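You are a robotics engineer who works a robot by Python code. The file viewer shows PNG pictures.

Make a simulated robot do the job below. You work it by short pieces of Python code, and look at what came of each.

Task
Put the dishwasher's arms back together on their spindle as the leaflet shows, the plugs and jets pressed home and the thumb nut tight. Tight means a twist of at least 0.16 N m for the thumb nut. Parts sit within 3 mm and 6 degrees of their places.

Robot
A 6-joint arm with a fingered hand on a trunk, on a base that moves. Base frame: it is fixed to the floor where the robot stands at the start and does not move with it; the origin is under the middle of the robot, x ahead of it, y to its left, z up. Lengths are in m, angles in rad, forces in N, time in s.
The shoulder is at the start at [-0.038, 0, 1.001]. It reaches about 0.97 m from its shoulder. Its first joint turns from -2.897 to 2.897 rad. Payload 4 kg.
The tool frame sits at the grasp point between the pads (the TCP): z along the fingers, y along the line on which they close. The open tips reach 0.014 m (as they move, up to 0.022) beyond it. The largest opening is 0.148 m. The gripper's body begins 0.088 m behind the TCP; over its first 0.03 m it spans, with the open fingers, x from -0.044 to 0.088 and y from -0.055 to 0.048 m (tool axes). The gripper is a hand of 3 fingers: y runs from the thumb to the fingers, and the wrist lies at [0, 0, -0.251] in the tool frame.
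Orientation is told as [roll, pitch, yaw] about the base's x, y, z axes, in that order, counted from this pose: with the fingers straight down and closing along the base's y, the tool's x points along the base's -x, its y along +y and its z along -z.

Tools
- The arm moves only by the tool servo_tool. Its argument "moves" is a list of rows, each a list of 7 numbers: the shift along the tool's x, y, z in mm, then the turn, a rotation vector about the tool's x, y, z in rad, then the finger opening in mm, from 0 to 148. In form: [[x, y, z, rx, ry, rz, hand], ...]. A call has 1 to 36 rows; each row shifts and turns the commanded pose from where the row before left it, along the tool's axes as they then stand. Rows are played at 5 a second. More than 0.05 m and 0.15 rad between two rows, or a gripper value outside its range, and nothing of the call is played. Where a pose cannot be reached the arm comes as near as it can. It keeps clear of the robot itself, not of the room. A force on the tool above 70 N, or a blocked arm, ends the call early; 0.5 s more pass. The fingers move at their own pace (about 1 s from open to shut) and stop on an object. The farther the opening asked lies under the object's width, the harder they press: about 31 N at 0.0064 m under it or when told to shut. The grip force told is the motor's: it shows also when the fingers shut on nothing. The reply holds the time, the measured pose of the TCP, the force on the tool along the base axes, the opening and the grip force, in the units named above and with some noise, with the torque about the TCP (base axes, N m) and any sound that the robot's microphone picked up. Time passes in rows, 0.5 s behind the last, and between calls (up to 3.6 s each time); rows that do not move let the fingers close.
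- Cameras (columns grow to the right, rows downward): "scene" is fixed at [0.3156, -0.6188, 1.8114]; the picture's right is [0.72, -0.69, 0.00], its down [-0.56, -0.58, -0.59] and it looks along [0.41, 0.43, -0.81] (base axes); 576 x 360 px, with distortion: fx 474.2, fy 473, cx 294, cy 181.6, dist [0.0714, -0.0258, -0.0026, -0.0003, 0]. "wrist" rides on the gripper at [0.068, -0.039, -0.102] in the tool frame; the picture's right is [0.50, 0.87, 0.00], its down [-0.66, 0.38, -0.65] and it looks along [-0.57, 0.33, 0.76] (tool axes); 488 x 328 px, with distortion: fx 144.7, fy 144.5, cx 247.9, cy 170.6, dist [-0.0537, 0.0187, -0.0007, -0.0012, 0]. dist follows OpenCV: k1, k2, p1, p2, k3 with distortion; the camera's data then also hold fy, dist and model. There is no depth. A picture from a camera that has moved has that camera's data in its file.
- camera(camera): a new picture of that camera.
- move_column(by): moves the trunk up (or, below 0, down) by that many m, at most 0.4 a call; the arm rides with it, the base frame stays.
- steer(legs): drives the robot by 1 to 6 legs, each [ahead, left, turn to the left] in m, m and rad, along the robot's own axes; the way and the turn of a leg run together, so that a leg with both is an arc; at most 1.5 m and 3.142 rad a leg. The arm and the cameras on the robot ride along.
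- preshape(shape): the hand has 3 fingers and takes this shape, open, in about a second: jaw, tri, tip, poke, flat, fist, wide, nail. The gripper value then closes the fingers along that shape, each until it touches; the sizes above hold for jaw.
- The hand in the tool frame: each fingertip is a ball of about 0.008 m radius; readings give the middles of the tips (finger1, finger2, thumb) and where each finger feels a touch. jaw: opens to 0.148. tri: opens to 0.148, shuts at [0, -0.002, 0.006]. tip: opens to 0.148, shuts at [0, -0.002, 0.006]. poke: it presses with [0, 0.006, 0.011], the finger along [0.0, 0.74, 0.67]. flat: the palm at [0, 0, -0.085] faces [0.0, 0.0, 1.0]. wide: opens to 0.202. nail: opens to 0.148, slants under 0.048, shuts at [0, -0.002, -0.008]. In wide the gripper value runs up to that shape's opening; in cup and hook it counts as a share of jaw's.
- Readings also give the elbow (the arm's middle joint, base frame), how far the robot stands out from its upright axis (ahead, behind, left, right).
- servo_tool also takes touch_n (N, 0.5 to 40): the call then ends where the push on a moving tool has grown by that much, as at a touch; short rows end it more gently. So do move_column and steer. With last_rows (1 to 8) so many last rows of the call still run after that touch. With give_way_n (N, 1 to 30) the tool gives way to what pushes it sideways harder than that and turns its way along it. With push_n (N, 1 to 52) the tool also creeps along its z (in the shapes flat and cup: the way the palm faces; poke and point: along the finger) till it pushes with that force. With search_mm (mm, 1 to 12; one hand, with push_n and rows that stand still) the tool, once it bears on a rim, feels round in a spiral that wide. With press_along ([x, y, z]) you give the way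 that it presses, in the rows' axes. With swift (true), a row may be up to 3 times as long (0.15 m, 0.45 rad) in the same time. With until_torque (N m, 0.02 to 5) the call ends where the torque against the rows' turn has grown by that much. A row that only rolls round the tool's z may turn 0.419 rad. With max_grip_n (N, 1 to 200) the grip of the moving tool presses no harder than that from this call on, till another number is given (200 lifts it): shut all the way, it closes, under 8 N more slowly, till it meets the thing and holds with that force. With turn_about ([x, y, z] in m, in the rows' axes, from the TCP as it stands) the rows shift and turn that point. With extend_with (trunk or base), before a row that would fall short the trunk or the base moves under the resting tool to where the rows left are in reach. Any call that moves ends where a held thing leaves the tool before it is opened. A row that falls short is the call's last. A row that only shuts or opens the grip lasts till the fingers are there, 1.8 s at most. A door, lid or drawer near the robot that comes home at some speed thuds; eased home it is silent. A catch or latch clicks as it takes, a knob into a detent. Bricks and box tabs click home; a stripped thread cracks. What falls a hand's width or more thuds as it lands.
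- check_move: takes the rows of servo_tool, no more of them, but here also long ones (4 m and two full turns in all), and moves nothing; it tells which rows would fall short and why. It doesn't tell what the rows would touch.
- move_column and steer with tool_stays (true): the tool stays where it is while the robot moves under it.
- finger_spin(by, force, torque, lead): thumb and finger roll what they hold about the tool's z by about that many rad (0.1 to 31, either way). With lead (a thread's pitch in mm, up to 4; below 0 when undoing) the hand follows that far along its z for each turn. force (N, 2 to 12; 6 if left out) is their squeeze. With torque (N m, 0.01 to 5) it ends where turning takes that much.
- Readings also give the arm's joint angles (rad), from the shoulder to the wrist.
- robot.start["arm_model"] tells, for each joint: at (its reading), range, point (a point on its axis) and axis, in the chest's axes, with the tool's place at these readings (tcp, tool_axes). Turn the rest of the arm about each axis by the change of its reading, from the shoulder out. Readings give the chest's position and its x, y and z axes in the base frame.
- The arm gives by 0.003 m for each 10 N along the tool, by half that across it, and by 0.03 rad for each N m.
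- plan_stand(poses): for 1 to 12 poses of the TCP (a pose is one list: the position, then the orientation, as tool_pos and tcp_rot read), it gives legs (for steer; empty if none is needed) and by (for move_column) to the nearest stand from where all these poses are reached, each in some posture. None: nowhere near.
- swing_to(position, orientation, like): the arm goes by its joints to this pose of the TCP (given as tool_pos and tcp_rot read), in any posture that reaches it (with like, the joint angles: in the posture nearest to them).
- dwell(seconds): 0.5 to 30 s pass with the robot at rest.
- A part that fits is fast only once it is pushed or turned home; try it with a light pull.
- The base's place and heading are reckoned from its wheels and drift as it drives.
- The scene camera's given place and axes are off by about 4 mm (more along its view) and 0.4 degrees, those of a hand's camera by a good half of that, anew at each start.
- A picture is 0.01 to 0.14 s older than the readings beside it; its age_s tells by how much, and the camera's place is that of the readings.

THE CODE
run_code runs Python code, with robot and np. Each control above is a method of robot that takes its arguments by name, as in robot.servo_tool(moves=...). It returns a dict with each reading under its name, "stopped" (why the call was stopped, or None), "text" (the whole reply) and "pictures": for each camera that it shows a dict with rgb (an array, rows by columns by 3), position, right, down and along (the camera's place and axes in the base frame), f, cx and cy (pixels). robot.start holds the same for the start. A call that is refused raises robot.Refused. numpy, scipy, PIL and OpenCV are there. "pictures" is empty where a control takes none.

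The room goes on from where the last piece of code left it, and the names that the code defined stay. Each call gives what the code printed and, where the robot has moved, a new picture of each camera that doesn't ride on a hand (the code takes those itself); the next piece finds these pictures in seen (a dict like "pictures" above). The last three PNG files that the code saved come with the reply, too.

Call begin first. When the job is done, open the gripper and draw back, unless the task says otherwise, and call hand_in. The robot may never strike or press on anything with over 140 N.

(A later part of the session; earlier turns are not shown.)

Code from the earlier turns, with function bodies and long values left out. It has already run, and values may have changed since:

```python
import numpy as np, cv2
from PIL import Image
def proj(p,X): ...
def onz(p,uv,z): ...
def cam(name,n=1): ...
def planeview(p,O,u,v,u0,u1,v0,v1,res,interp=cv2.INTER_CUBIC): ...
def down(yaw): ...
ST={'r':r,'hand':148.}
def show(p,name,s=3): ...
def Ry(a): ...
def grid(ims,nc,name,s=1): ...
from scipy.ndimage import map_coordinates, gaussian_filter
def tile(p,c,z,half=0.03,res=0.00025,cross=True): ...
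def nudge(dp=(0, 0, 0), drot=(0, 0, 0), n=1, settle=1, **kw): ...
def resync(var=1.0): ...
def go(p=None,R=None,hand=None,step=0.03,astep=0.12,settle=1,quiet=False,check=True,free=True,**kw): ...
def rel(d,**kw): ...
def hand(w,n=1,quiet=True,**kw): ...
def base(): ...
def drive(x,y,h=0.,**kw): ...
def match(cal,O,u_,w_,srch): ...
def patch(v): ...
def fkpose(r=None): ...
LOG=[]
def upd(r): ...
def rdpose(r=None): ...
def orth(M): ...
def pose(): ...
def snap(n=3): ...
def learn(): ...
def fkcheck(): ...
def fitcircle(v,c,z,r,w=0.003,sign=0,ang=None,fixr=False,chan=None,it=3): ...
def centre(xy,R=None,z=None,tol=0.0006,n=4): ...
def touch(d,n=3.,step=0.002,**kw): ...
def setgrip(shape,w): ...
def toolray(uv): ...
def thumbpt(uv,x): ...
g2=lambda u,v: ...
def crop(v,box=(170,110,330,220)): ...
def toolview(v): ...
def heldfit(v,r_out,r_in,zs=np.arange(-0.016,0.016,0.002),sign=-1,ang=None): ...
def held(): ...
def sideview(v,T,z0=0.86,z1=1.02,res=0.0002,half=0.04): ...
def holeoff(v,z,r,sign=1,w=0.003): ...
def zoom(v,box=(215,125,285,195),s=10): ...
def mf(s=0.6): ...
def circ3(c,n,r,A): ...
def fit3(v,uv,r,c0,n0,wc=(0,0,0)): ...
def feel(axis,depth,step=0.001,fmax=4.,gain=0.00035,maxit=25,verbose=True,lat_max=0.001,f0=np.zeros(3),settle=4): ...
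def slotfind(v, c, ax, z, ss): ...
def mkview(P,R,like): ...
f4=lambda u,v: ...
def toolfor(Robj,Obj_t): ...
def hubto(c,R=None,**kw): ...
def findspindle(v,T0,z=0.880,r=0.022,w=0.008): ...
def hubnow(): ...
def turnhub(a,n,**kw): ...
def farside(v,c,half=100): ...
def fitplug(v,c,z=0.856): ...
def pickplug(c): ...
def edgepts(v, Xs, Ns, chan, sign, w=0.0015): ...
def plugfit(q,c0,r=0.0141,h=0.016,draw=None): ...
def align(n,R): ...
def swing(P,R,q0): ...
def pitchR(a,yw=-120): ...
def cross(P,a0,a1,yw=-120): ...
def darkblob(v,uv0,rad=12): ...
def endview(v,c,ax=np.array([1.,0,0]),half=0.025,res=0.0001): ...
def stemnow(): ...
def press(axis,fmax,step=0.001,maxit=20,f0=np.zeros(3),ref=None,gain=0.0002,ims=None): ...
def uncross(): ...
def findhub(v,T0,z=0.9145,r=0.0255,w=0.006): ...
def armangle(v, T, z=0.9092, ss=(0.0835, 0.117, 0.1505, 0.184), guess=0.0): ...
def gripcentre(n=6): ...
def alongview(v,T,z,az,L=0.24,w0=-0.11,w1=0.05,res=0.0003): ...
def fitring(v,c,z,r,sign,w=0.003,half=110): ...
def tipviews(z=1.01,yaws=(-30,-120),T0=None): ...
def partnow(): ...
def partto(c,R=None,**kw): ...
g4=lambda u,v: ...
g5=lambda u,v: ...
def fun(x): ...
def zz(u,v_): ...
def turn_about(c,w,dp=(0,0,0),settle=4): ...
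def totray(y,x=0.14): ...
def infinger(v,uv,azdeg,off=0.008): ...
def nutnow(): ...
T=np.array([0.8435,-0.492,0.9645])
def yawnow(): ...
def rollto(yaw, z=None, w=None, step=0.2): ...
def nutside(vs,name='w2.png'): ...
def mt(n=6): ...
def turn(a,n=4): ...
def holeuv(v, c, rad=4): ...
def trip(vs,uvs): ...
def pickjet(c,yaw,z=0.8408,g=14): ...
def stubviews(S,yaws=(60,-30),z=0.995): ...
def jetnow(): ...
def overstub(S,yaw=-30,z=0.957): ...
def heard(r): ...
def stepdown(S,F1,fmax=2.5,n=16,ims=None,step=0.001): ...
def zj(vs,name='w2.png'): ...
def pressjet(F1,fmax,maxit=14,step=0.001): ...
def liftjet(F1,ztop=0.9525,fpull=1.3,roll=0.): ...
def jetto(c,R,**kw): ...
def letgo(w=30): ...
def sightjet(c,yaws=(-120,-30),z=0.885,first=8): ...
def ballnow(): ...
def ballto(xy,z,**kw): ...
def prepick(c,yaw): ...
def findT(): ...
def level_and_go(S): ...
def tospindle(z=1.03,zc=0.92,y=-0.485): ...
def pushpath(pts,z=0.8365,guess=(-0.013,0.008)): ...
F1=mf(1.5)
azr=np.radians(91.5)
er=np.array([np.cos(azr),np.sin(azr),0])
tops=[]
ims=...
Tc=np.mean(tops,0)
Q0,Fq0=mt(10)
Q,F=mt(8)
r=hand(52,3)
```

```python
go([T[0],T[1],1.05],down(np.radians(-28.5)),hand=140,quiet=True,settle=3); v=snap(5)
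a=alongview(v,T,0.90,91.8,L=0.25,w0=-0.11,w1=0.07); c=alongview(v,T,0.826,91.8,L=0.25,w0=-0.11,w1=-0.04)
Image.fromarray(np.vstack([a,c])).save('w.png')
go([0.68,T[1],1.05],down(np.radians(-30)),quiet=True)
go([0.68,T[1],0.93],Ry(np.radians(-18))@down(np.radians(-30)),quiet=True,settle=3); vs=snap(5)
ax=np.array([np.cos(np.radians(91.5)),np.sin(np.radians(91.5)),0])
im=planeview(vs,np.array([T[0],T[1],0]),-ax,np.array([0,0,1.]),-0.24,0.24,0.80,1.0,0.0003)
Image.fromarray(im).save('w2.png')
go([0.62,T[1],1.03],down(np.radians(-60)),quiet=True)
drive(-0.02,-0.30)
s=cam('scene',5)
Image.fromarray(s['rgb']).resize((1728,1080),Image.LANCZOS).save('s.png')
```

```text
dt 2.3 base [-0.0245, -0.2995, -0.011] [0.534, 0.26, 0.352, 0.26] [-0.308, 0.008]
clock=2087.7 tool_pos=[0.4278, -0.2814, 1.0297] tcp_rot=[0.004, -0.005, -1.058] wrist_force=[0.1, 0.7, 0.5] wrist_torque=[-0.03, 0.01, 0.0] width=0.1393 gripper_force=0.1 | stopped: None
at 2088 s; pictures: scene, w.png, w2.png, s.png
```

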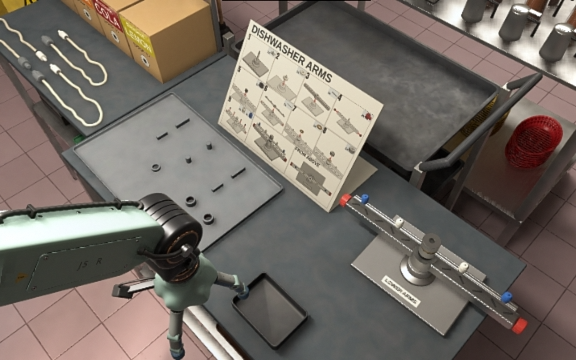

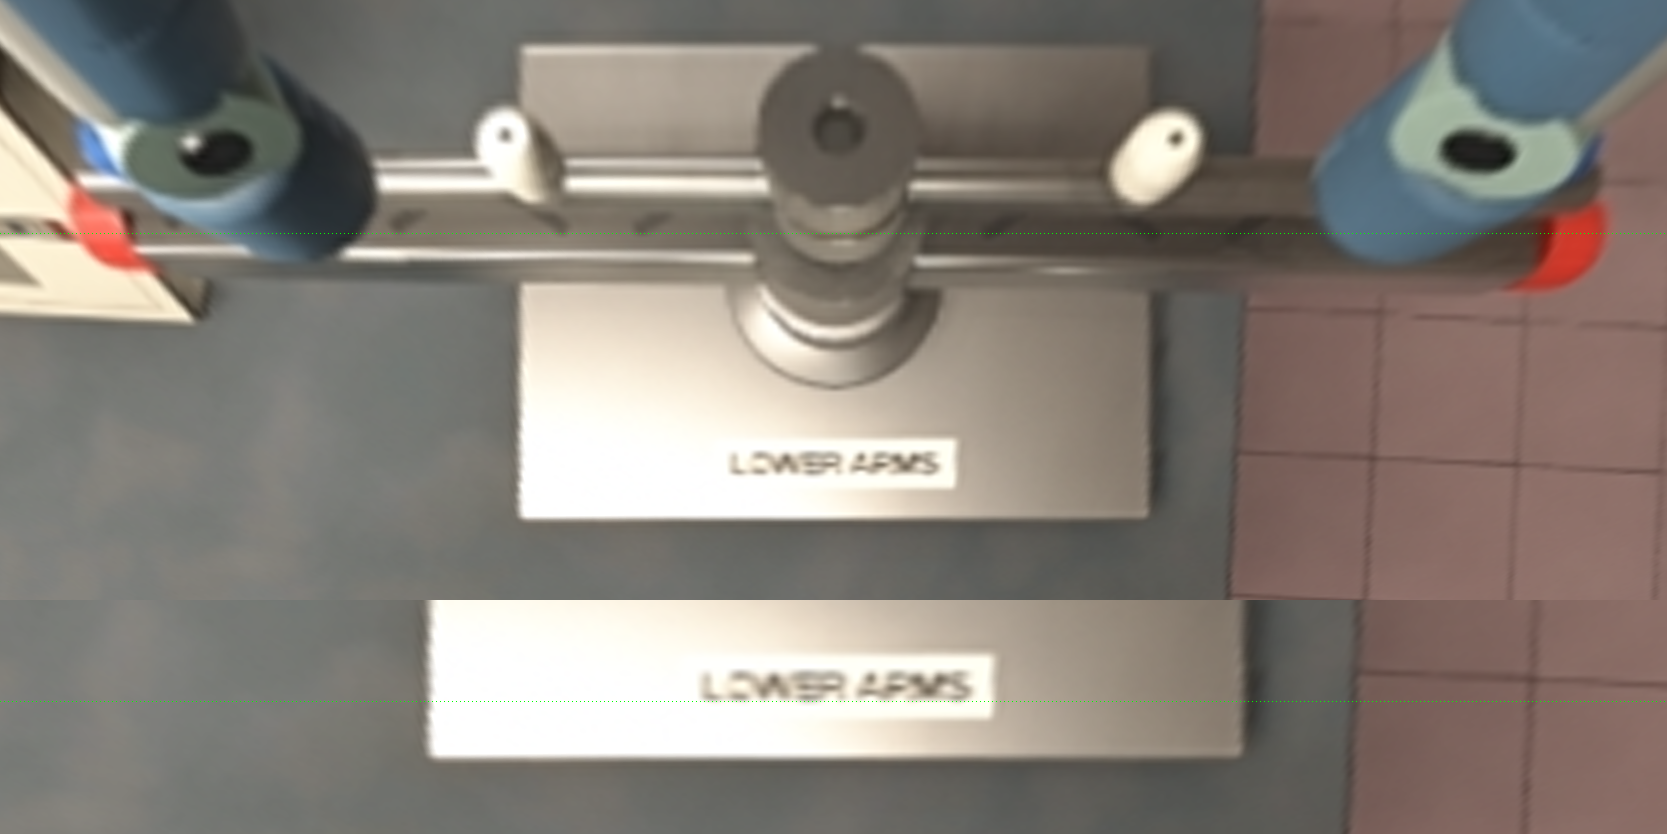

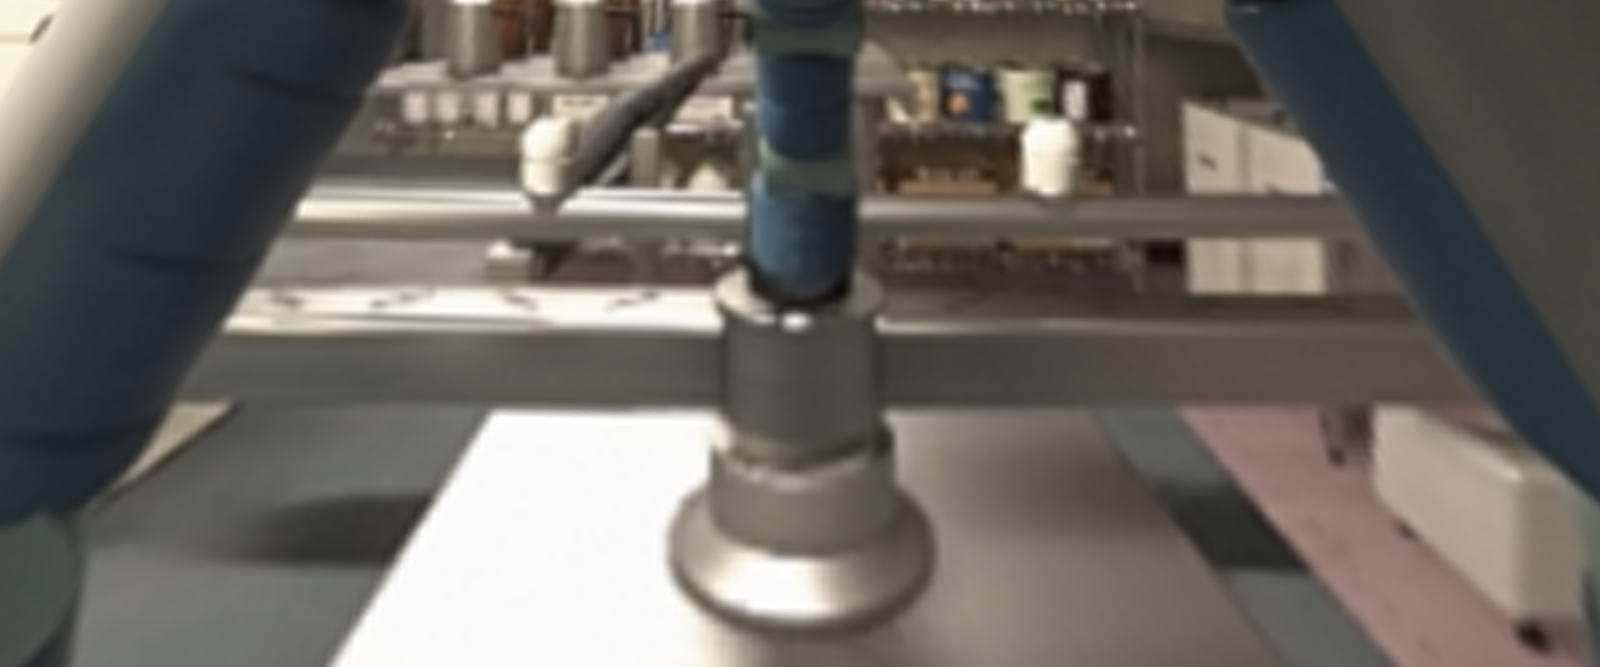

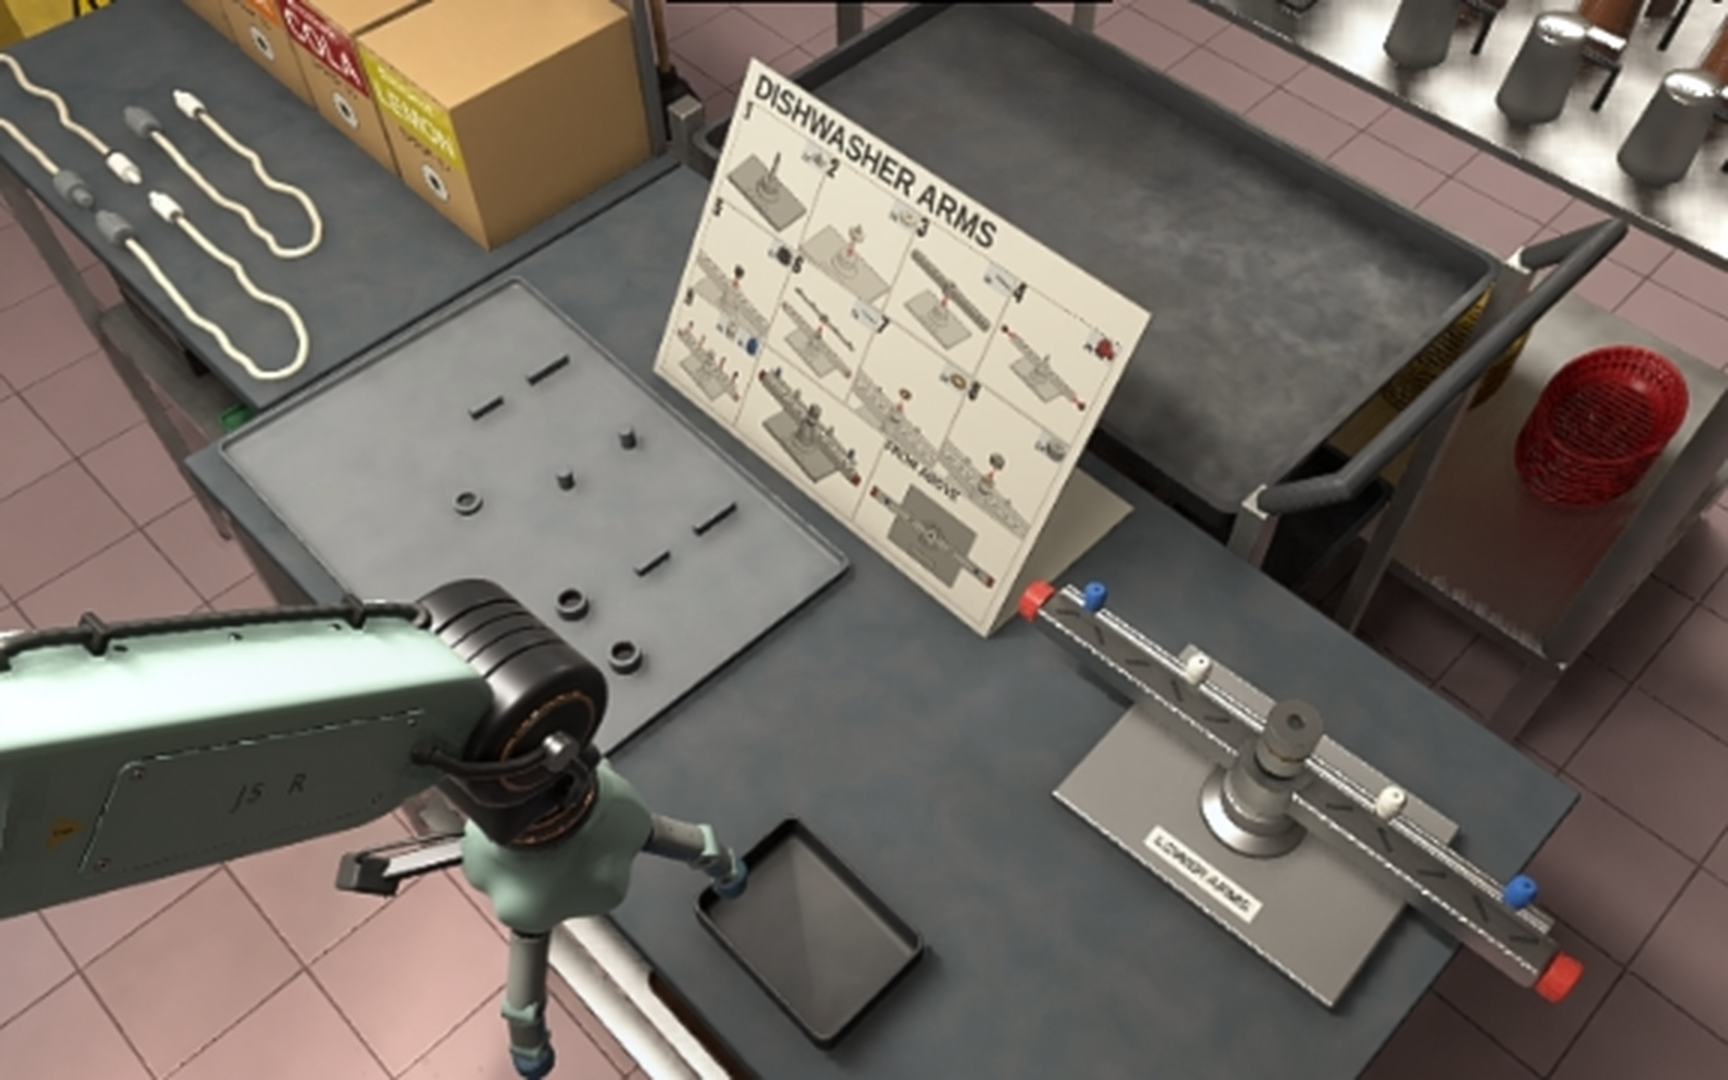

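```python
drive(0.16,-0.495)
if abs(base()[0]-0.165)>0.008 or abs(base()[1]+0.495)>0.02: drive(0.165,-0.495)
go([0.68,-0.495,1.04],down(np.radians(-30)),hand=60,quiet=True)
X,v=findT(); T[:2]=X[:2]-[0.0006,0]
def plugs(v,z=0.8895):
    out=[]
    for sgn in (1,-1):
        c=T+sgn*0.21*np.array([np.cos(np.radians(91.3)),np.sin(np.radians(91.3)),0])
        im=tile(v,c,z,0.035,0.0002,cross=False).astype(float); m=(im[...,0]-im[...,1]>70)&(im[...,0]>130)
        yy,xx=np.nonzero(m)
        out.append(None if len(yy)<200 else np.array([c[0]+0.035-(yy.max()+0.5)*0.0002,c[1]+0.035-(xx.mean()+0.5)*0.0002]))
    return out
def edge_az(v,z,x0,ys,w=0.012):
    g=v['rgb'].astype(np.float32).mean(2); pts=[]
    for y in ys:
        xs=x0-(y-T[1])*0.03+np.linspace(-w,w,121); uv=proj(v,np.c_[xs,np.full(121,y),np.full(121,z)])
        p=gaussian_filter(map_coordinates(g,[uv[:,1],uv[:,0]],order=3),2); pts.append((y,xs[np.gradient(p).argmax()]))
    pts=np.array(pts); k=np.polyfit(pts[:,0],pts[:,1],1); return 90-np.degrees(np.arctan(k[0])),np.std(pts[:,1]-np.polyval(k,pts[:,0]))
p=plugs(v); d=p[0]-p[1]; print('wash',np.degrees(np.arctan2(d[1],d[0])),p,'plate',edge_az(v,0.826,T[0]-0.087,T[1]+np.linspace(-0.11,0.11,23)))
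Image.fromarray(alongview(v,T,0.878,91.8,L=0.25,w0=-0.05,w1=0.05)).save('w2.png')
```

```text
dt 2.4 base [0.1591, -0.4889, 0.001] [0.534, 0.26, 0.351, 0.26] [-0.308, 0.009]
clock=2090.1 tool_pos=[0.6118, -0.4652, 1.0296] tcp_rot=[0.003, -0.004, -1.043] wrist_force=[-0.7, 0.7, 0.0] wrist_torque=[-0.01, -0.02, -0.01] width=0.1393 gripper_force=0.1 | stopped: None
[ 0.8522 -0.4926  0.9675] 0.018 0.0002674310784342264
wash 90.99512697683677 [array([ 0.8347, -0.2651]), array([ 0.8426, -0.7216])] plate (np.float64(91.99887930132081), np.float64(0.00017782168978974536))
at 2094 s; pictures: scene, w.png, w2.png
```

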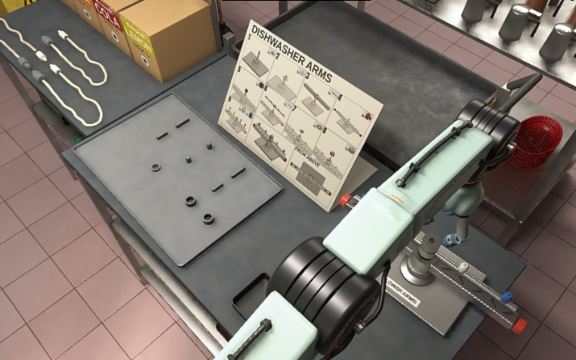

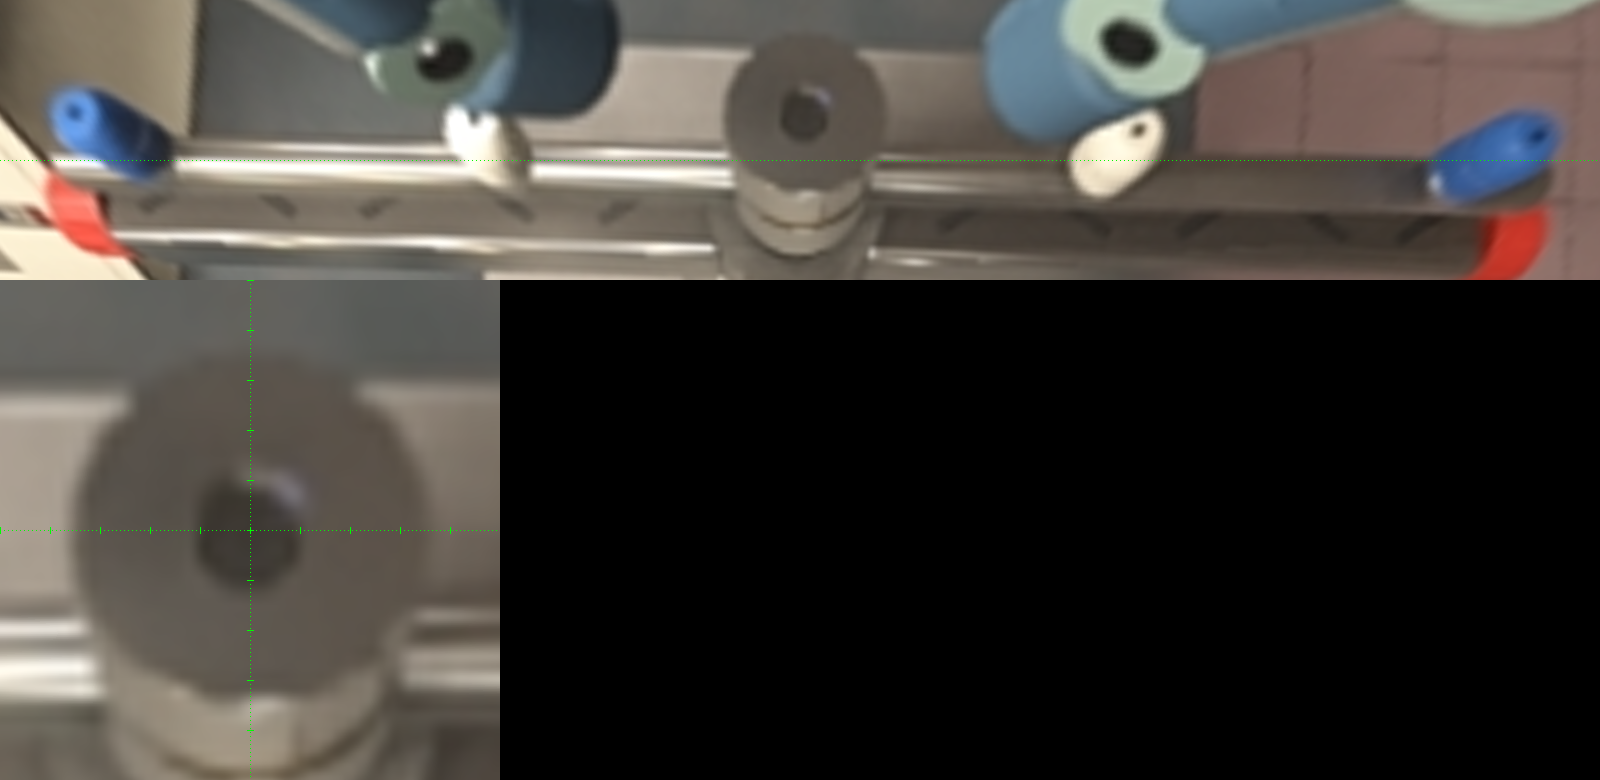

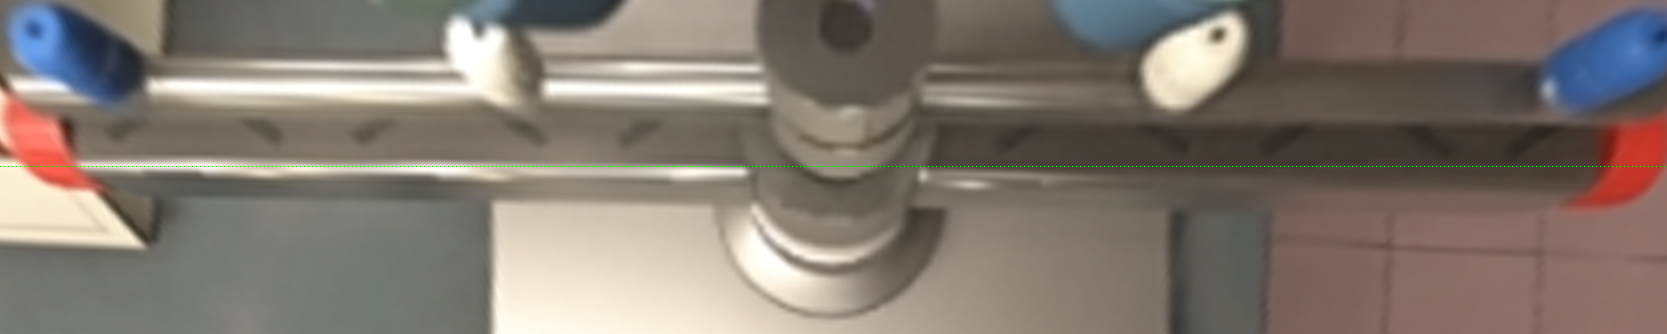

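```python
go([0.72,T[1]-0.125,1.02],down(np.radians(-30)),quiet=True)
setgrip('jaw',135)
Rt=Ry(np.radians(-22))@down(np.radians(-30)); tp=np.mean([np.array(upd(robot.dwell(seconds=0.5))['fingertips'][1]) for i in range(4)],0)
def f2to(p,**kw): return go(np.array(p)-Rt@tp,Rt,**kw)
def f2now(): P,R=pose(); return P+R@tp
y=T[1]-0.125; xf=T[0]+0.125*np.sin(np.radians(1.0))-0.014
f2to([xf-0.05,y,0.99],quiet=True)
r=f2to([xf-0.05,y,0.894],step=0.01,quiet=True,touch_n=4); assert not r['stopped']
r=f2to([xf-0.016,y,0.894],step=0.004,quiet=True,settle=3,touch_n=3); print(f2now(),xf)
v=snap(4); show(v,'w.png',3)
def rplug(v):
    c=np.array([T[0]+0.004,T[1]-0.225,0]); im=tile(v,c,0.894,0.04,0.0002,cross=False).astype(float); m=(im[...,0]-im[...,1]>70)&(im[...,0]>130)
    yy,xx=np.nonzero(m); return len(yy),c[0]+0.04-yy.mean()*0.0002
print(rplug(v))
s=cam('scene',4); Image.fromarray(s['rgb'][190:360,330:576]).resize((1230,850),Image.BICUBIC).save('s.png')
```

```text
jaw width 0.1342 [[0.0646, 0.0378, 0.0057], [-0.0648, 0.0379, 0.0065], [-0.0003, -0.0759, 0.0061]]
[ 0.8244 -0.6166  0.894 ] 0.8397519392308977
(21060, np.float64(0.8705296002021158))
at 2109 s; pictures: scene, w.png, s.png
```

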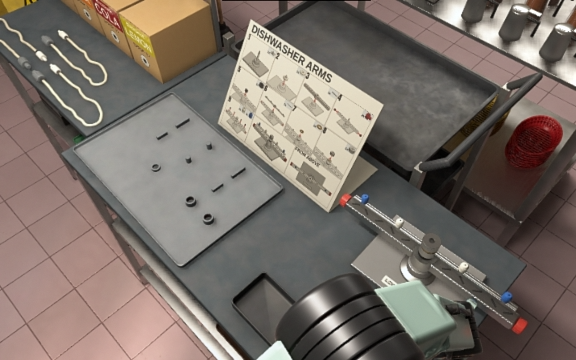

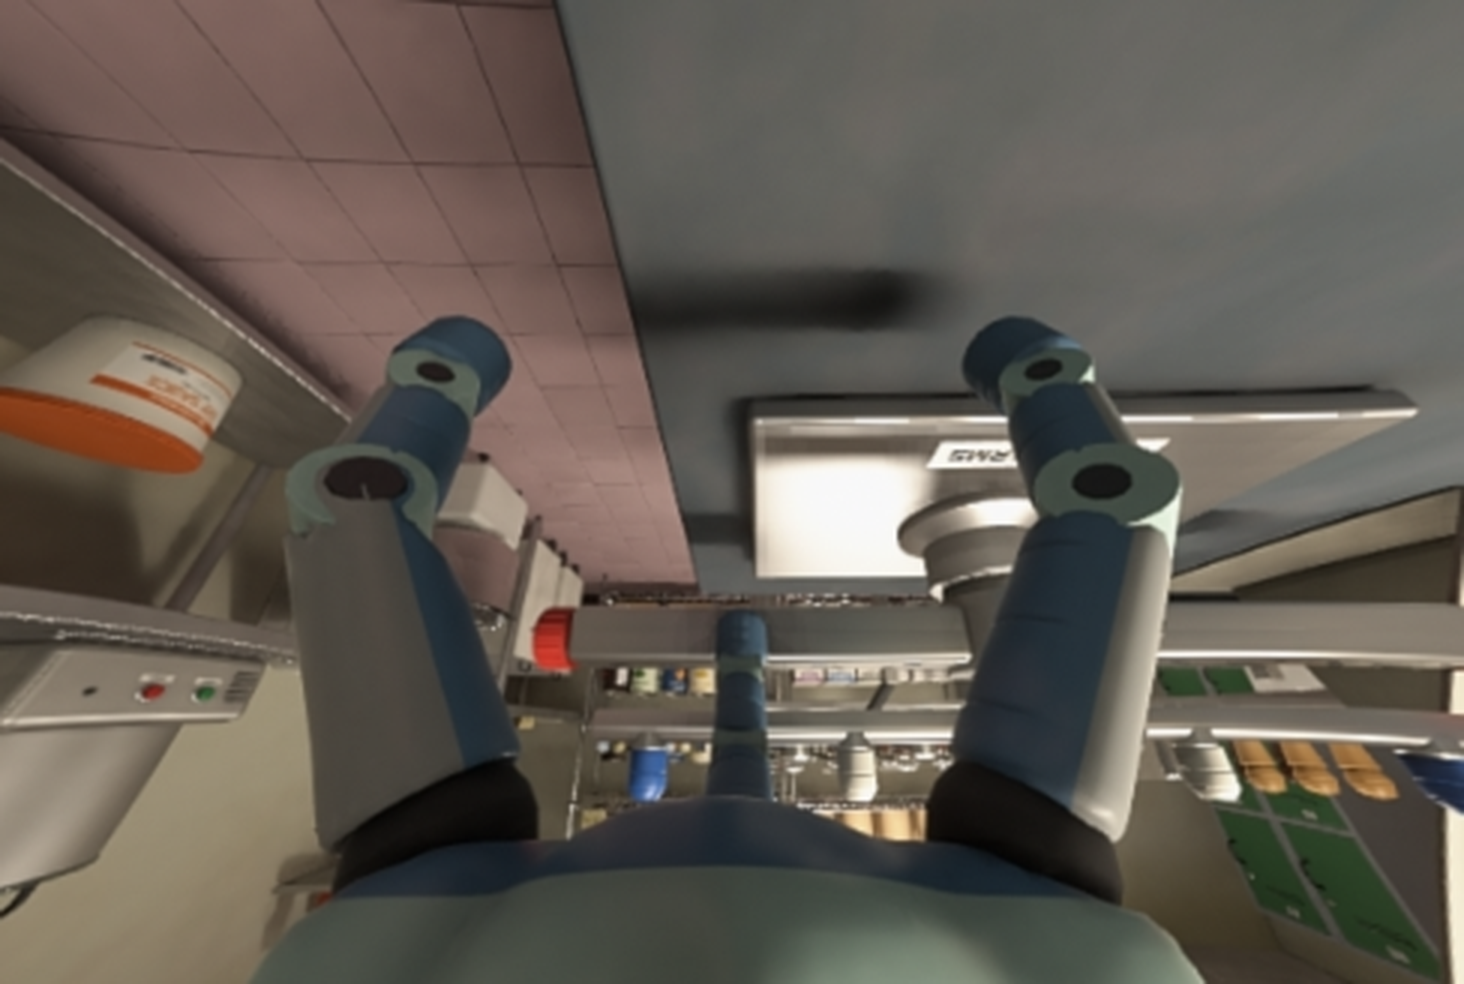

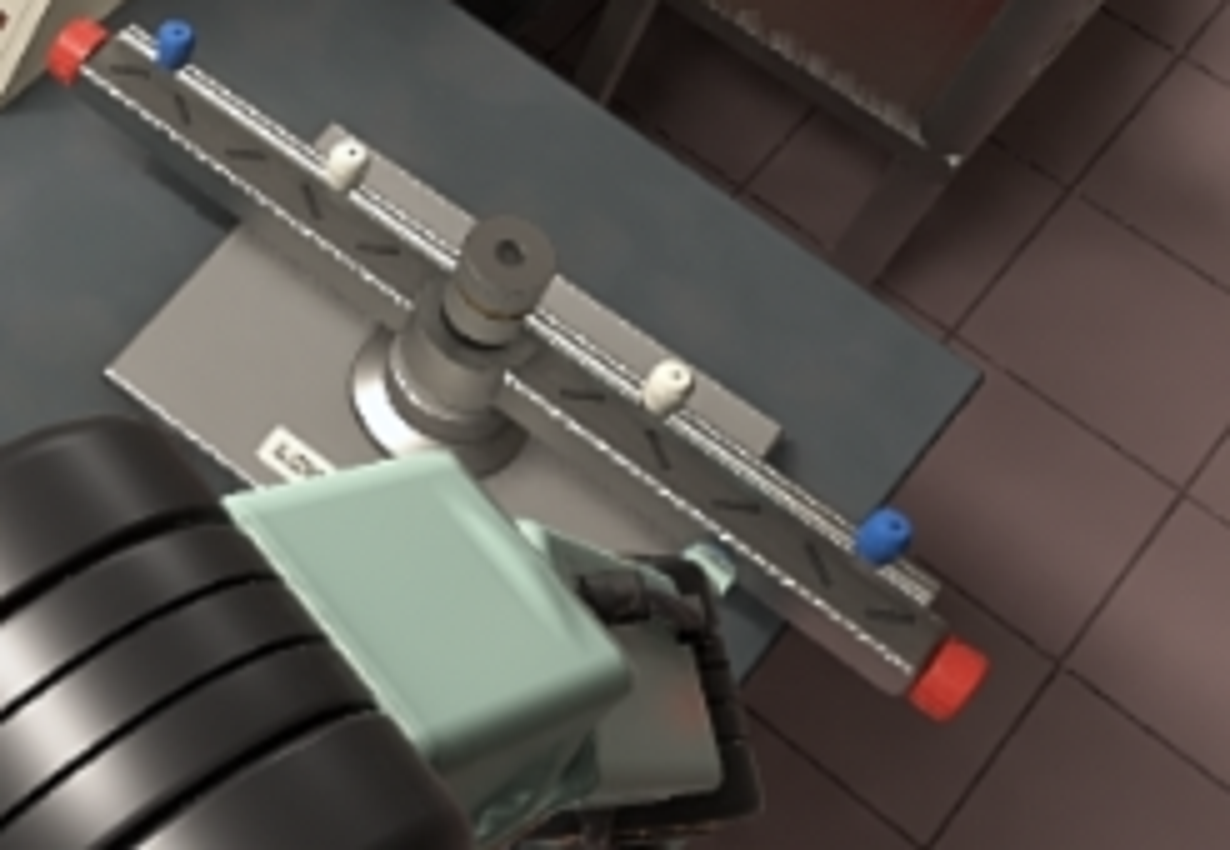

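```python
def scene_az(n=4):
    s=cam('scene',n); im=s['rgb'].astype(float)
    def cen(u,v_,w):
        sub=w[v_-12:v_+13,u-12:u+13]; yy,xx=np.mgrid[v_-12:v_+13,u-12:u+13]
        return np.array([(sub*xx).sum(),(sub*yy).sum()])/sub.sum()
    red=np.clip((im[...,0]-im[...,1]-45)/50,0,1); blu=np.clip((im[...,2]-im[...,0]-35)/40,0,1)
    a=onz(s,cen(345,200,red),0.894)-onz(s,cen(519,325,red),0.894); b=onz(s,cen(365,198,blu),0.957)-onz(s,cen(506,297,blu),0.957)
    return np.degrees([np.arctan2(a[1],a[0]),np.arctan2(b[1],b[0])])
A0=np.mean([scene_az() for i in range(2)],0); print(A0)
for i in range(16):
    r=nudge((0.0008,0,0),n=2,settle=4); A=scene_az()-A0
    print(np.round(f2now()*1000,1),r['mean force'],np.round(A,2),r.get('touch'))
    if A[0]>0.72 or abs(A[1])>1.0 or np.linalg.norm(r['mean force'])>2.5: break
resync(); rel([-0.03,0,0],step=0.004,quiet=True,settle=2)
upd(robot.dwell(seconds=2)); print(scene_az(6)-A0)
```

```text
[93.2337 93.6067]
[ 824.8 -617.   893.3] [-0.33, -0.19, -0.11] [0. 0.] None
[ 825.3 -616.9  892.8] [0.25, -0.03, 0.0] [-0.  0.] None
[ 826.  -615.9  893.1] [0.05, -0.17, 0.21] [-0.01 -0.  ] None
[ 827.5 -617.6  894.1] [-0.13, -0.24, 0.01] [-0.   -0.01] None
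[ 827.5 -617.6  894.1] [-0.07, 0.04, -0.05] [-0. -0.] None
[ 829.  -617.   894.1] [0.0, -0.16, 0.14] [-0. -0.] None
[ 829.5 -616.7  892.6] [0.06, -0.06, -0.1] [-0.   -0.01] None
[ 830.  -618.2  893.3] [0.42, -0.01, 0.16] [0.   0.01] None
[ 831.2 -617.5  893.5] [0.15, 0.19, -0.16] [-0.    0.01] None
[ 831.2 -616.8  892.5] [-0.28, -0.12, 0.33] [0.19 0.14] None
[ 831.2 -616.8  892.5] [-0.14, -0.27, -0.33] [0.23 0.17] None
[ 832.3 -616.   894.2] [-0.02, 0.19, 0.2] [0.47 0.47] None
[ 833.6 -616.4  894.3] [-0.58, -0.15, 0.16] [1.08 1.06] None
[1.0266 1.0302]
at 2130 s; pictures: scene
```

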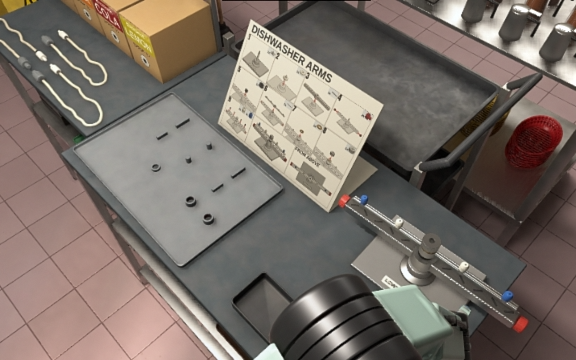

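```python
rel([-0.03,0,0.0],step=0.01,quiet=True); rel([0,0,0.14],step=0.02,quiet=True)
go([0.70,T[1],1.05],down(np.radians(-30)),hand=30,quiet=True)
go([T[0],T[1],1.05],down(np.radians(-28)),quiet=True,settle=3); v=snap(5)
p=plugs(v); d=p[0]-p[1]; print('wash',np.degrees(np.arctan2(d[1],d[0])),'plate',edge_az(v,0.826,T[0]-0.087,T[1]+np.linspace(-0.11,0.11,23)))
Image.fromarray(alongview(v,T,0.90,92.0,L=0.25,w0=-0.11,w1=0.07)).save('w.png')
go([0.62,T[1],1.06],down(np.radians(-60)),hand=120,quiet=True)
drive(-0.10,-0.30)
upd(robot.dwell(seconds=5)); print(scene_az(6)-A0, held())
s=cam('scene',5); Image.fromarray(s['rgb']).resize((1728,1080),Image.LANCZOS).save('s.png')
print([ (L['clock'],heard(L)) for L in LOG if 'text' in L and heard(L)])
print(max(np.linalg.norm(L['wrist_force']) for L in LOG if 'wrist_force' in L))
```

```text
wash 91.89478102538851 plate (np.float64(91.940067812233), np.float64(0.0001850579209199085))
dt 2.7 base [-0.0974, -0.2943, -0.006] [0.535, 0.26, 0.35, 0.26] [-0.308, 0.008]
clock=2142.2 tool_pos=[0.3617, -0.3031, 1.0592] tcp_rot=[0.001, 0.009, -1.055] wrist_force=[0.2, 0.6, -0.6] wrist_torque=[-0.04, 0.02, 0.01] width=0.1201 gripper_force=0.1 | stopped: None
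[1.02  1.008] (0.1201, 0.1, None)
[(609.9, ['heard: snap']), (754.3, ['heard: snap']), (1561.6, ['heard: snap']), (1723.1, ['heard: snap']), (1823.3, ['heard: snap']), (1986.5, ['heard: snap'])]
16.01624175641714
at 2147 s; pictures: scene, w.png, s.png
```

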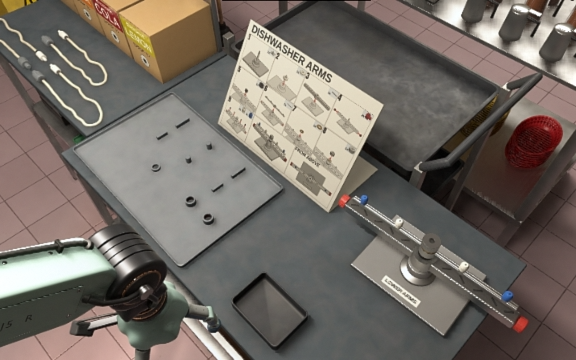

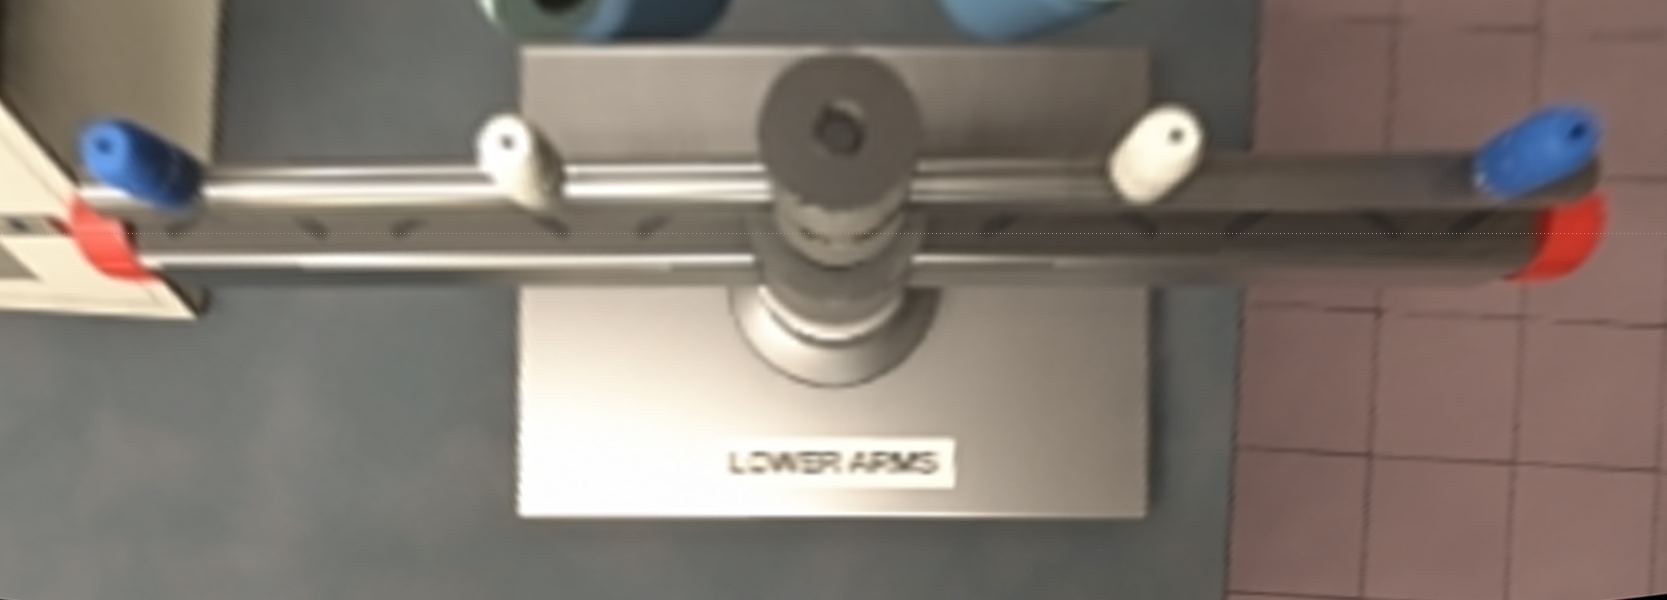

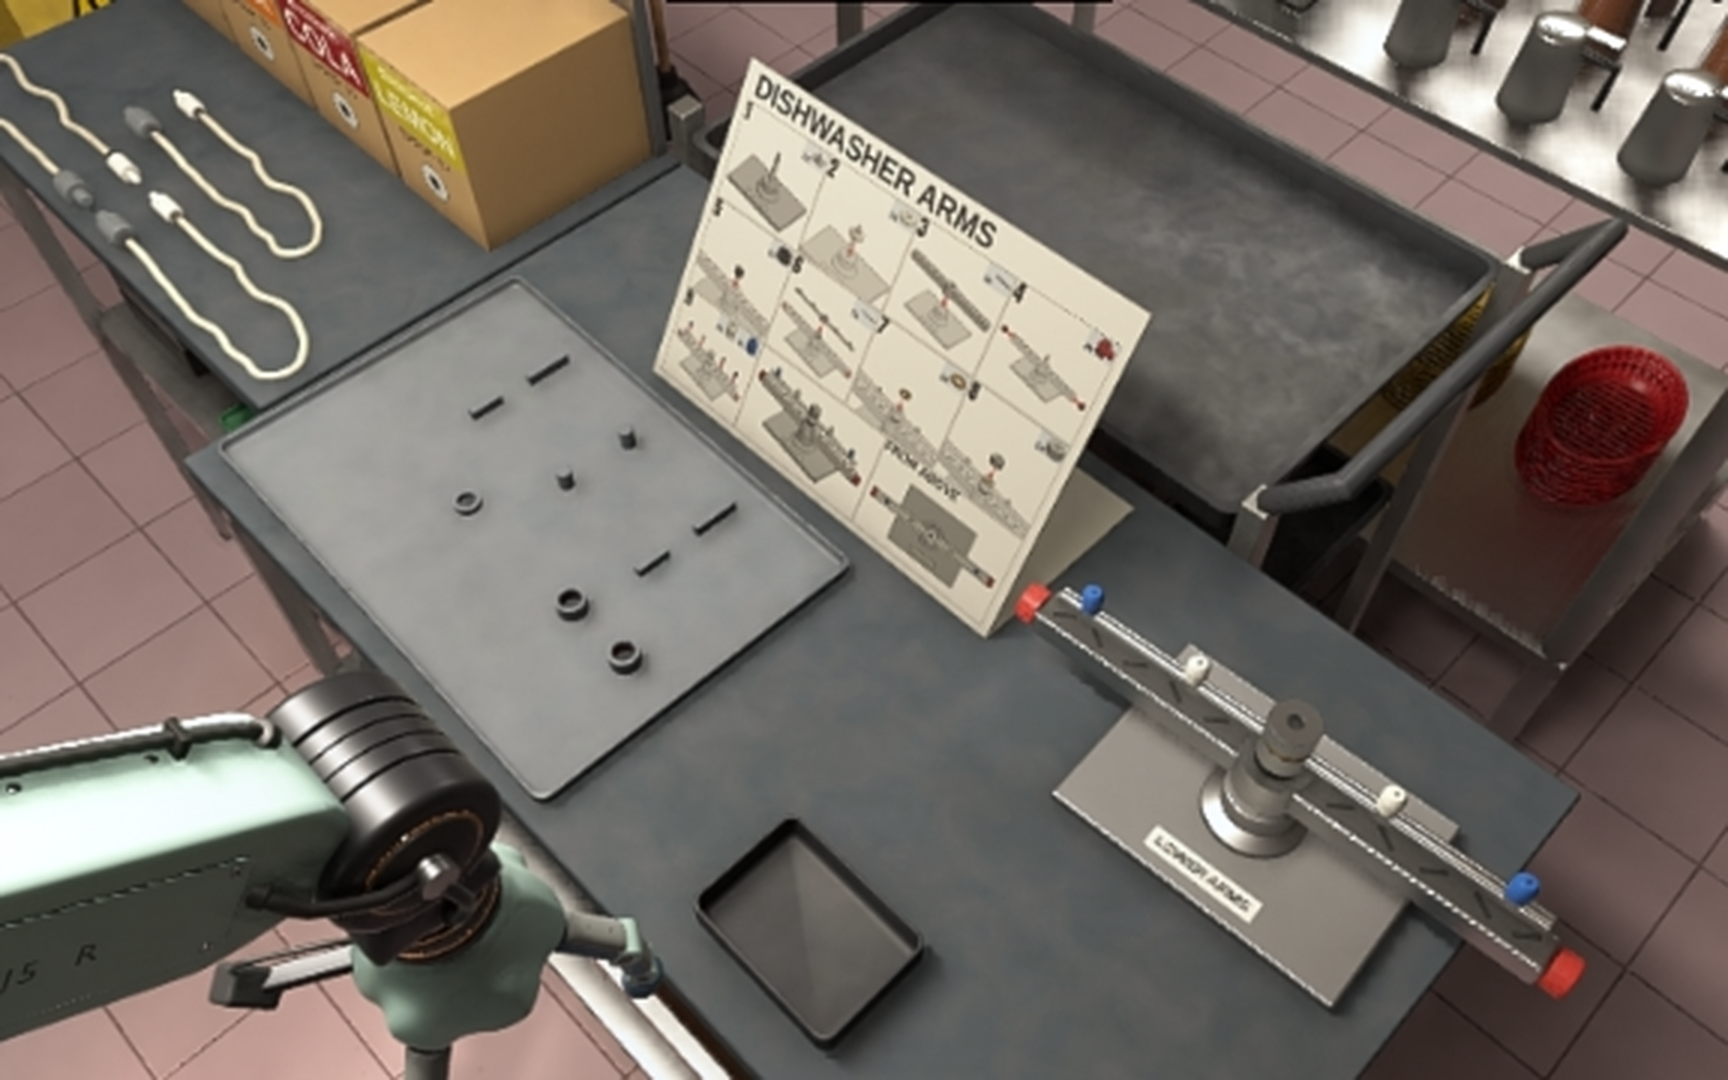

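Request:
hand_in()

```text
Handed in.
```

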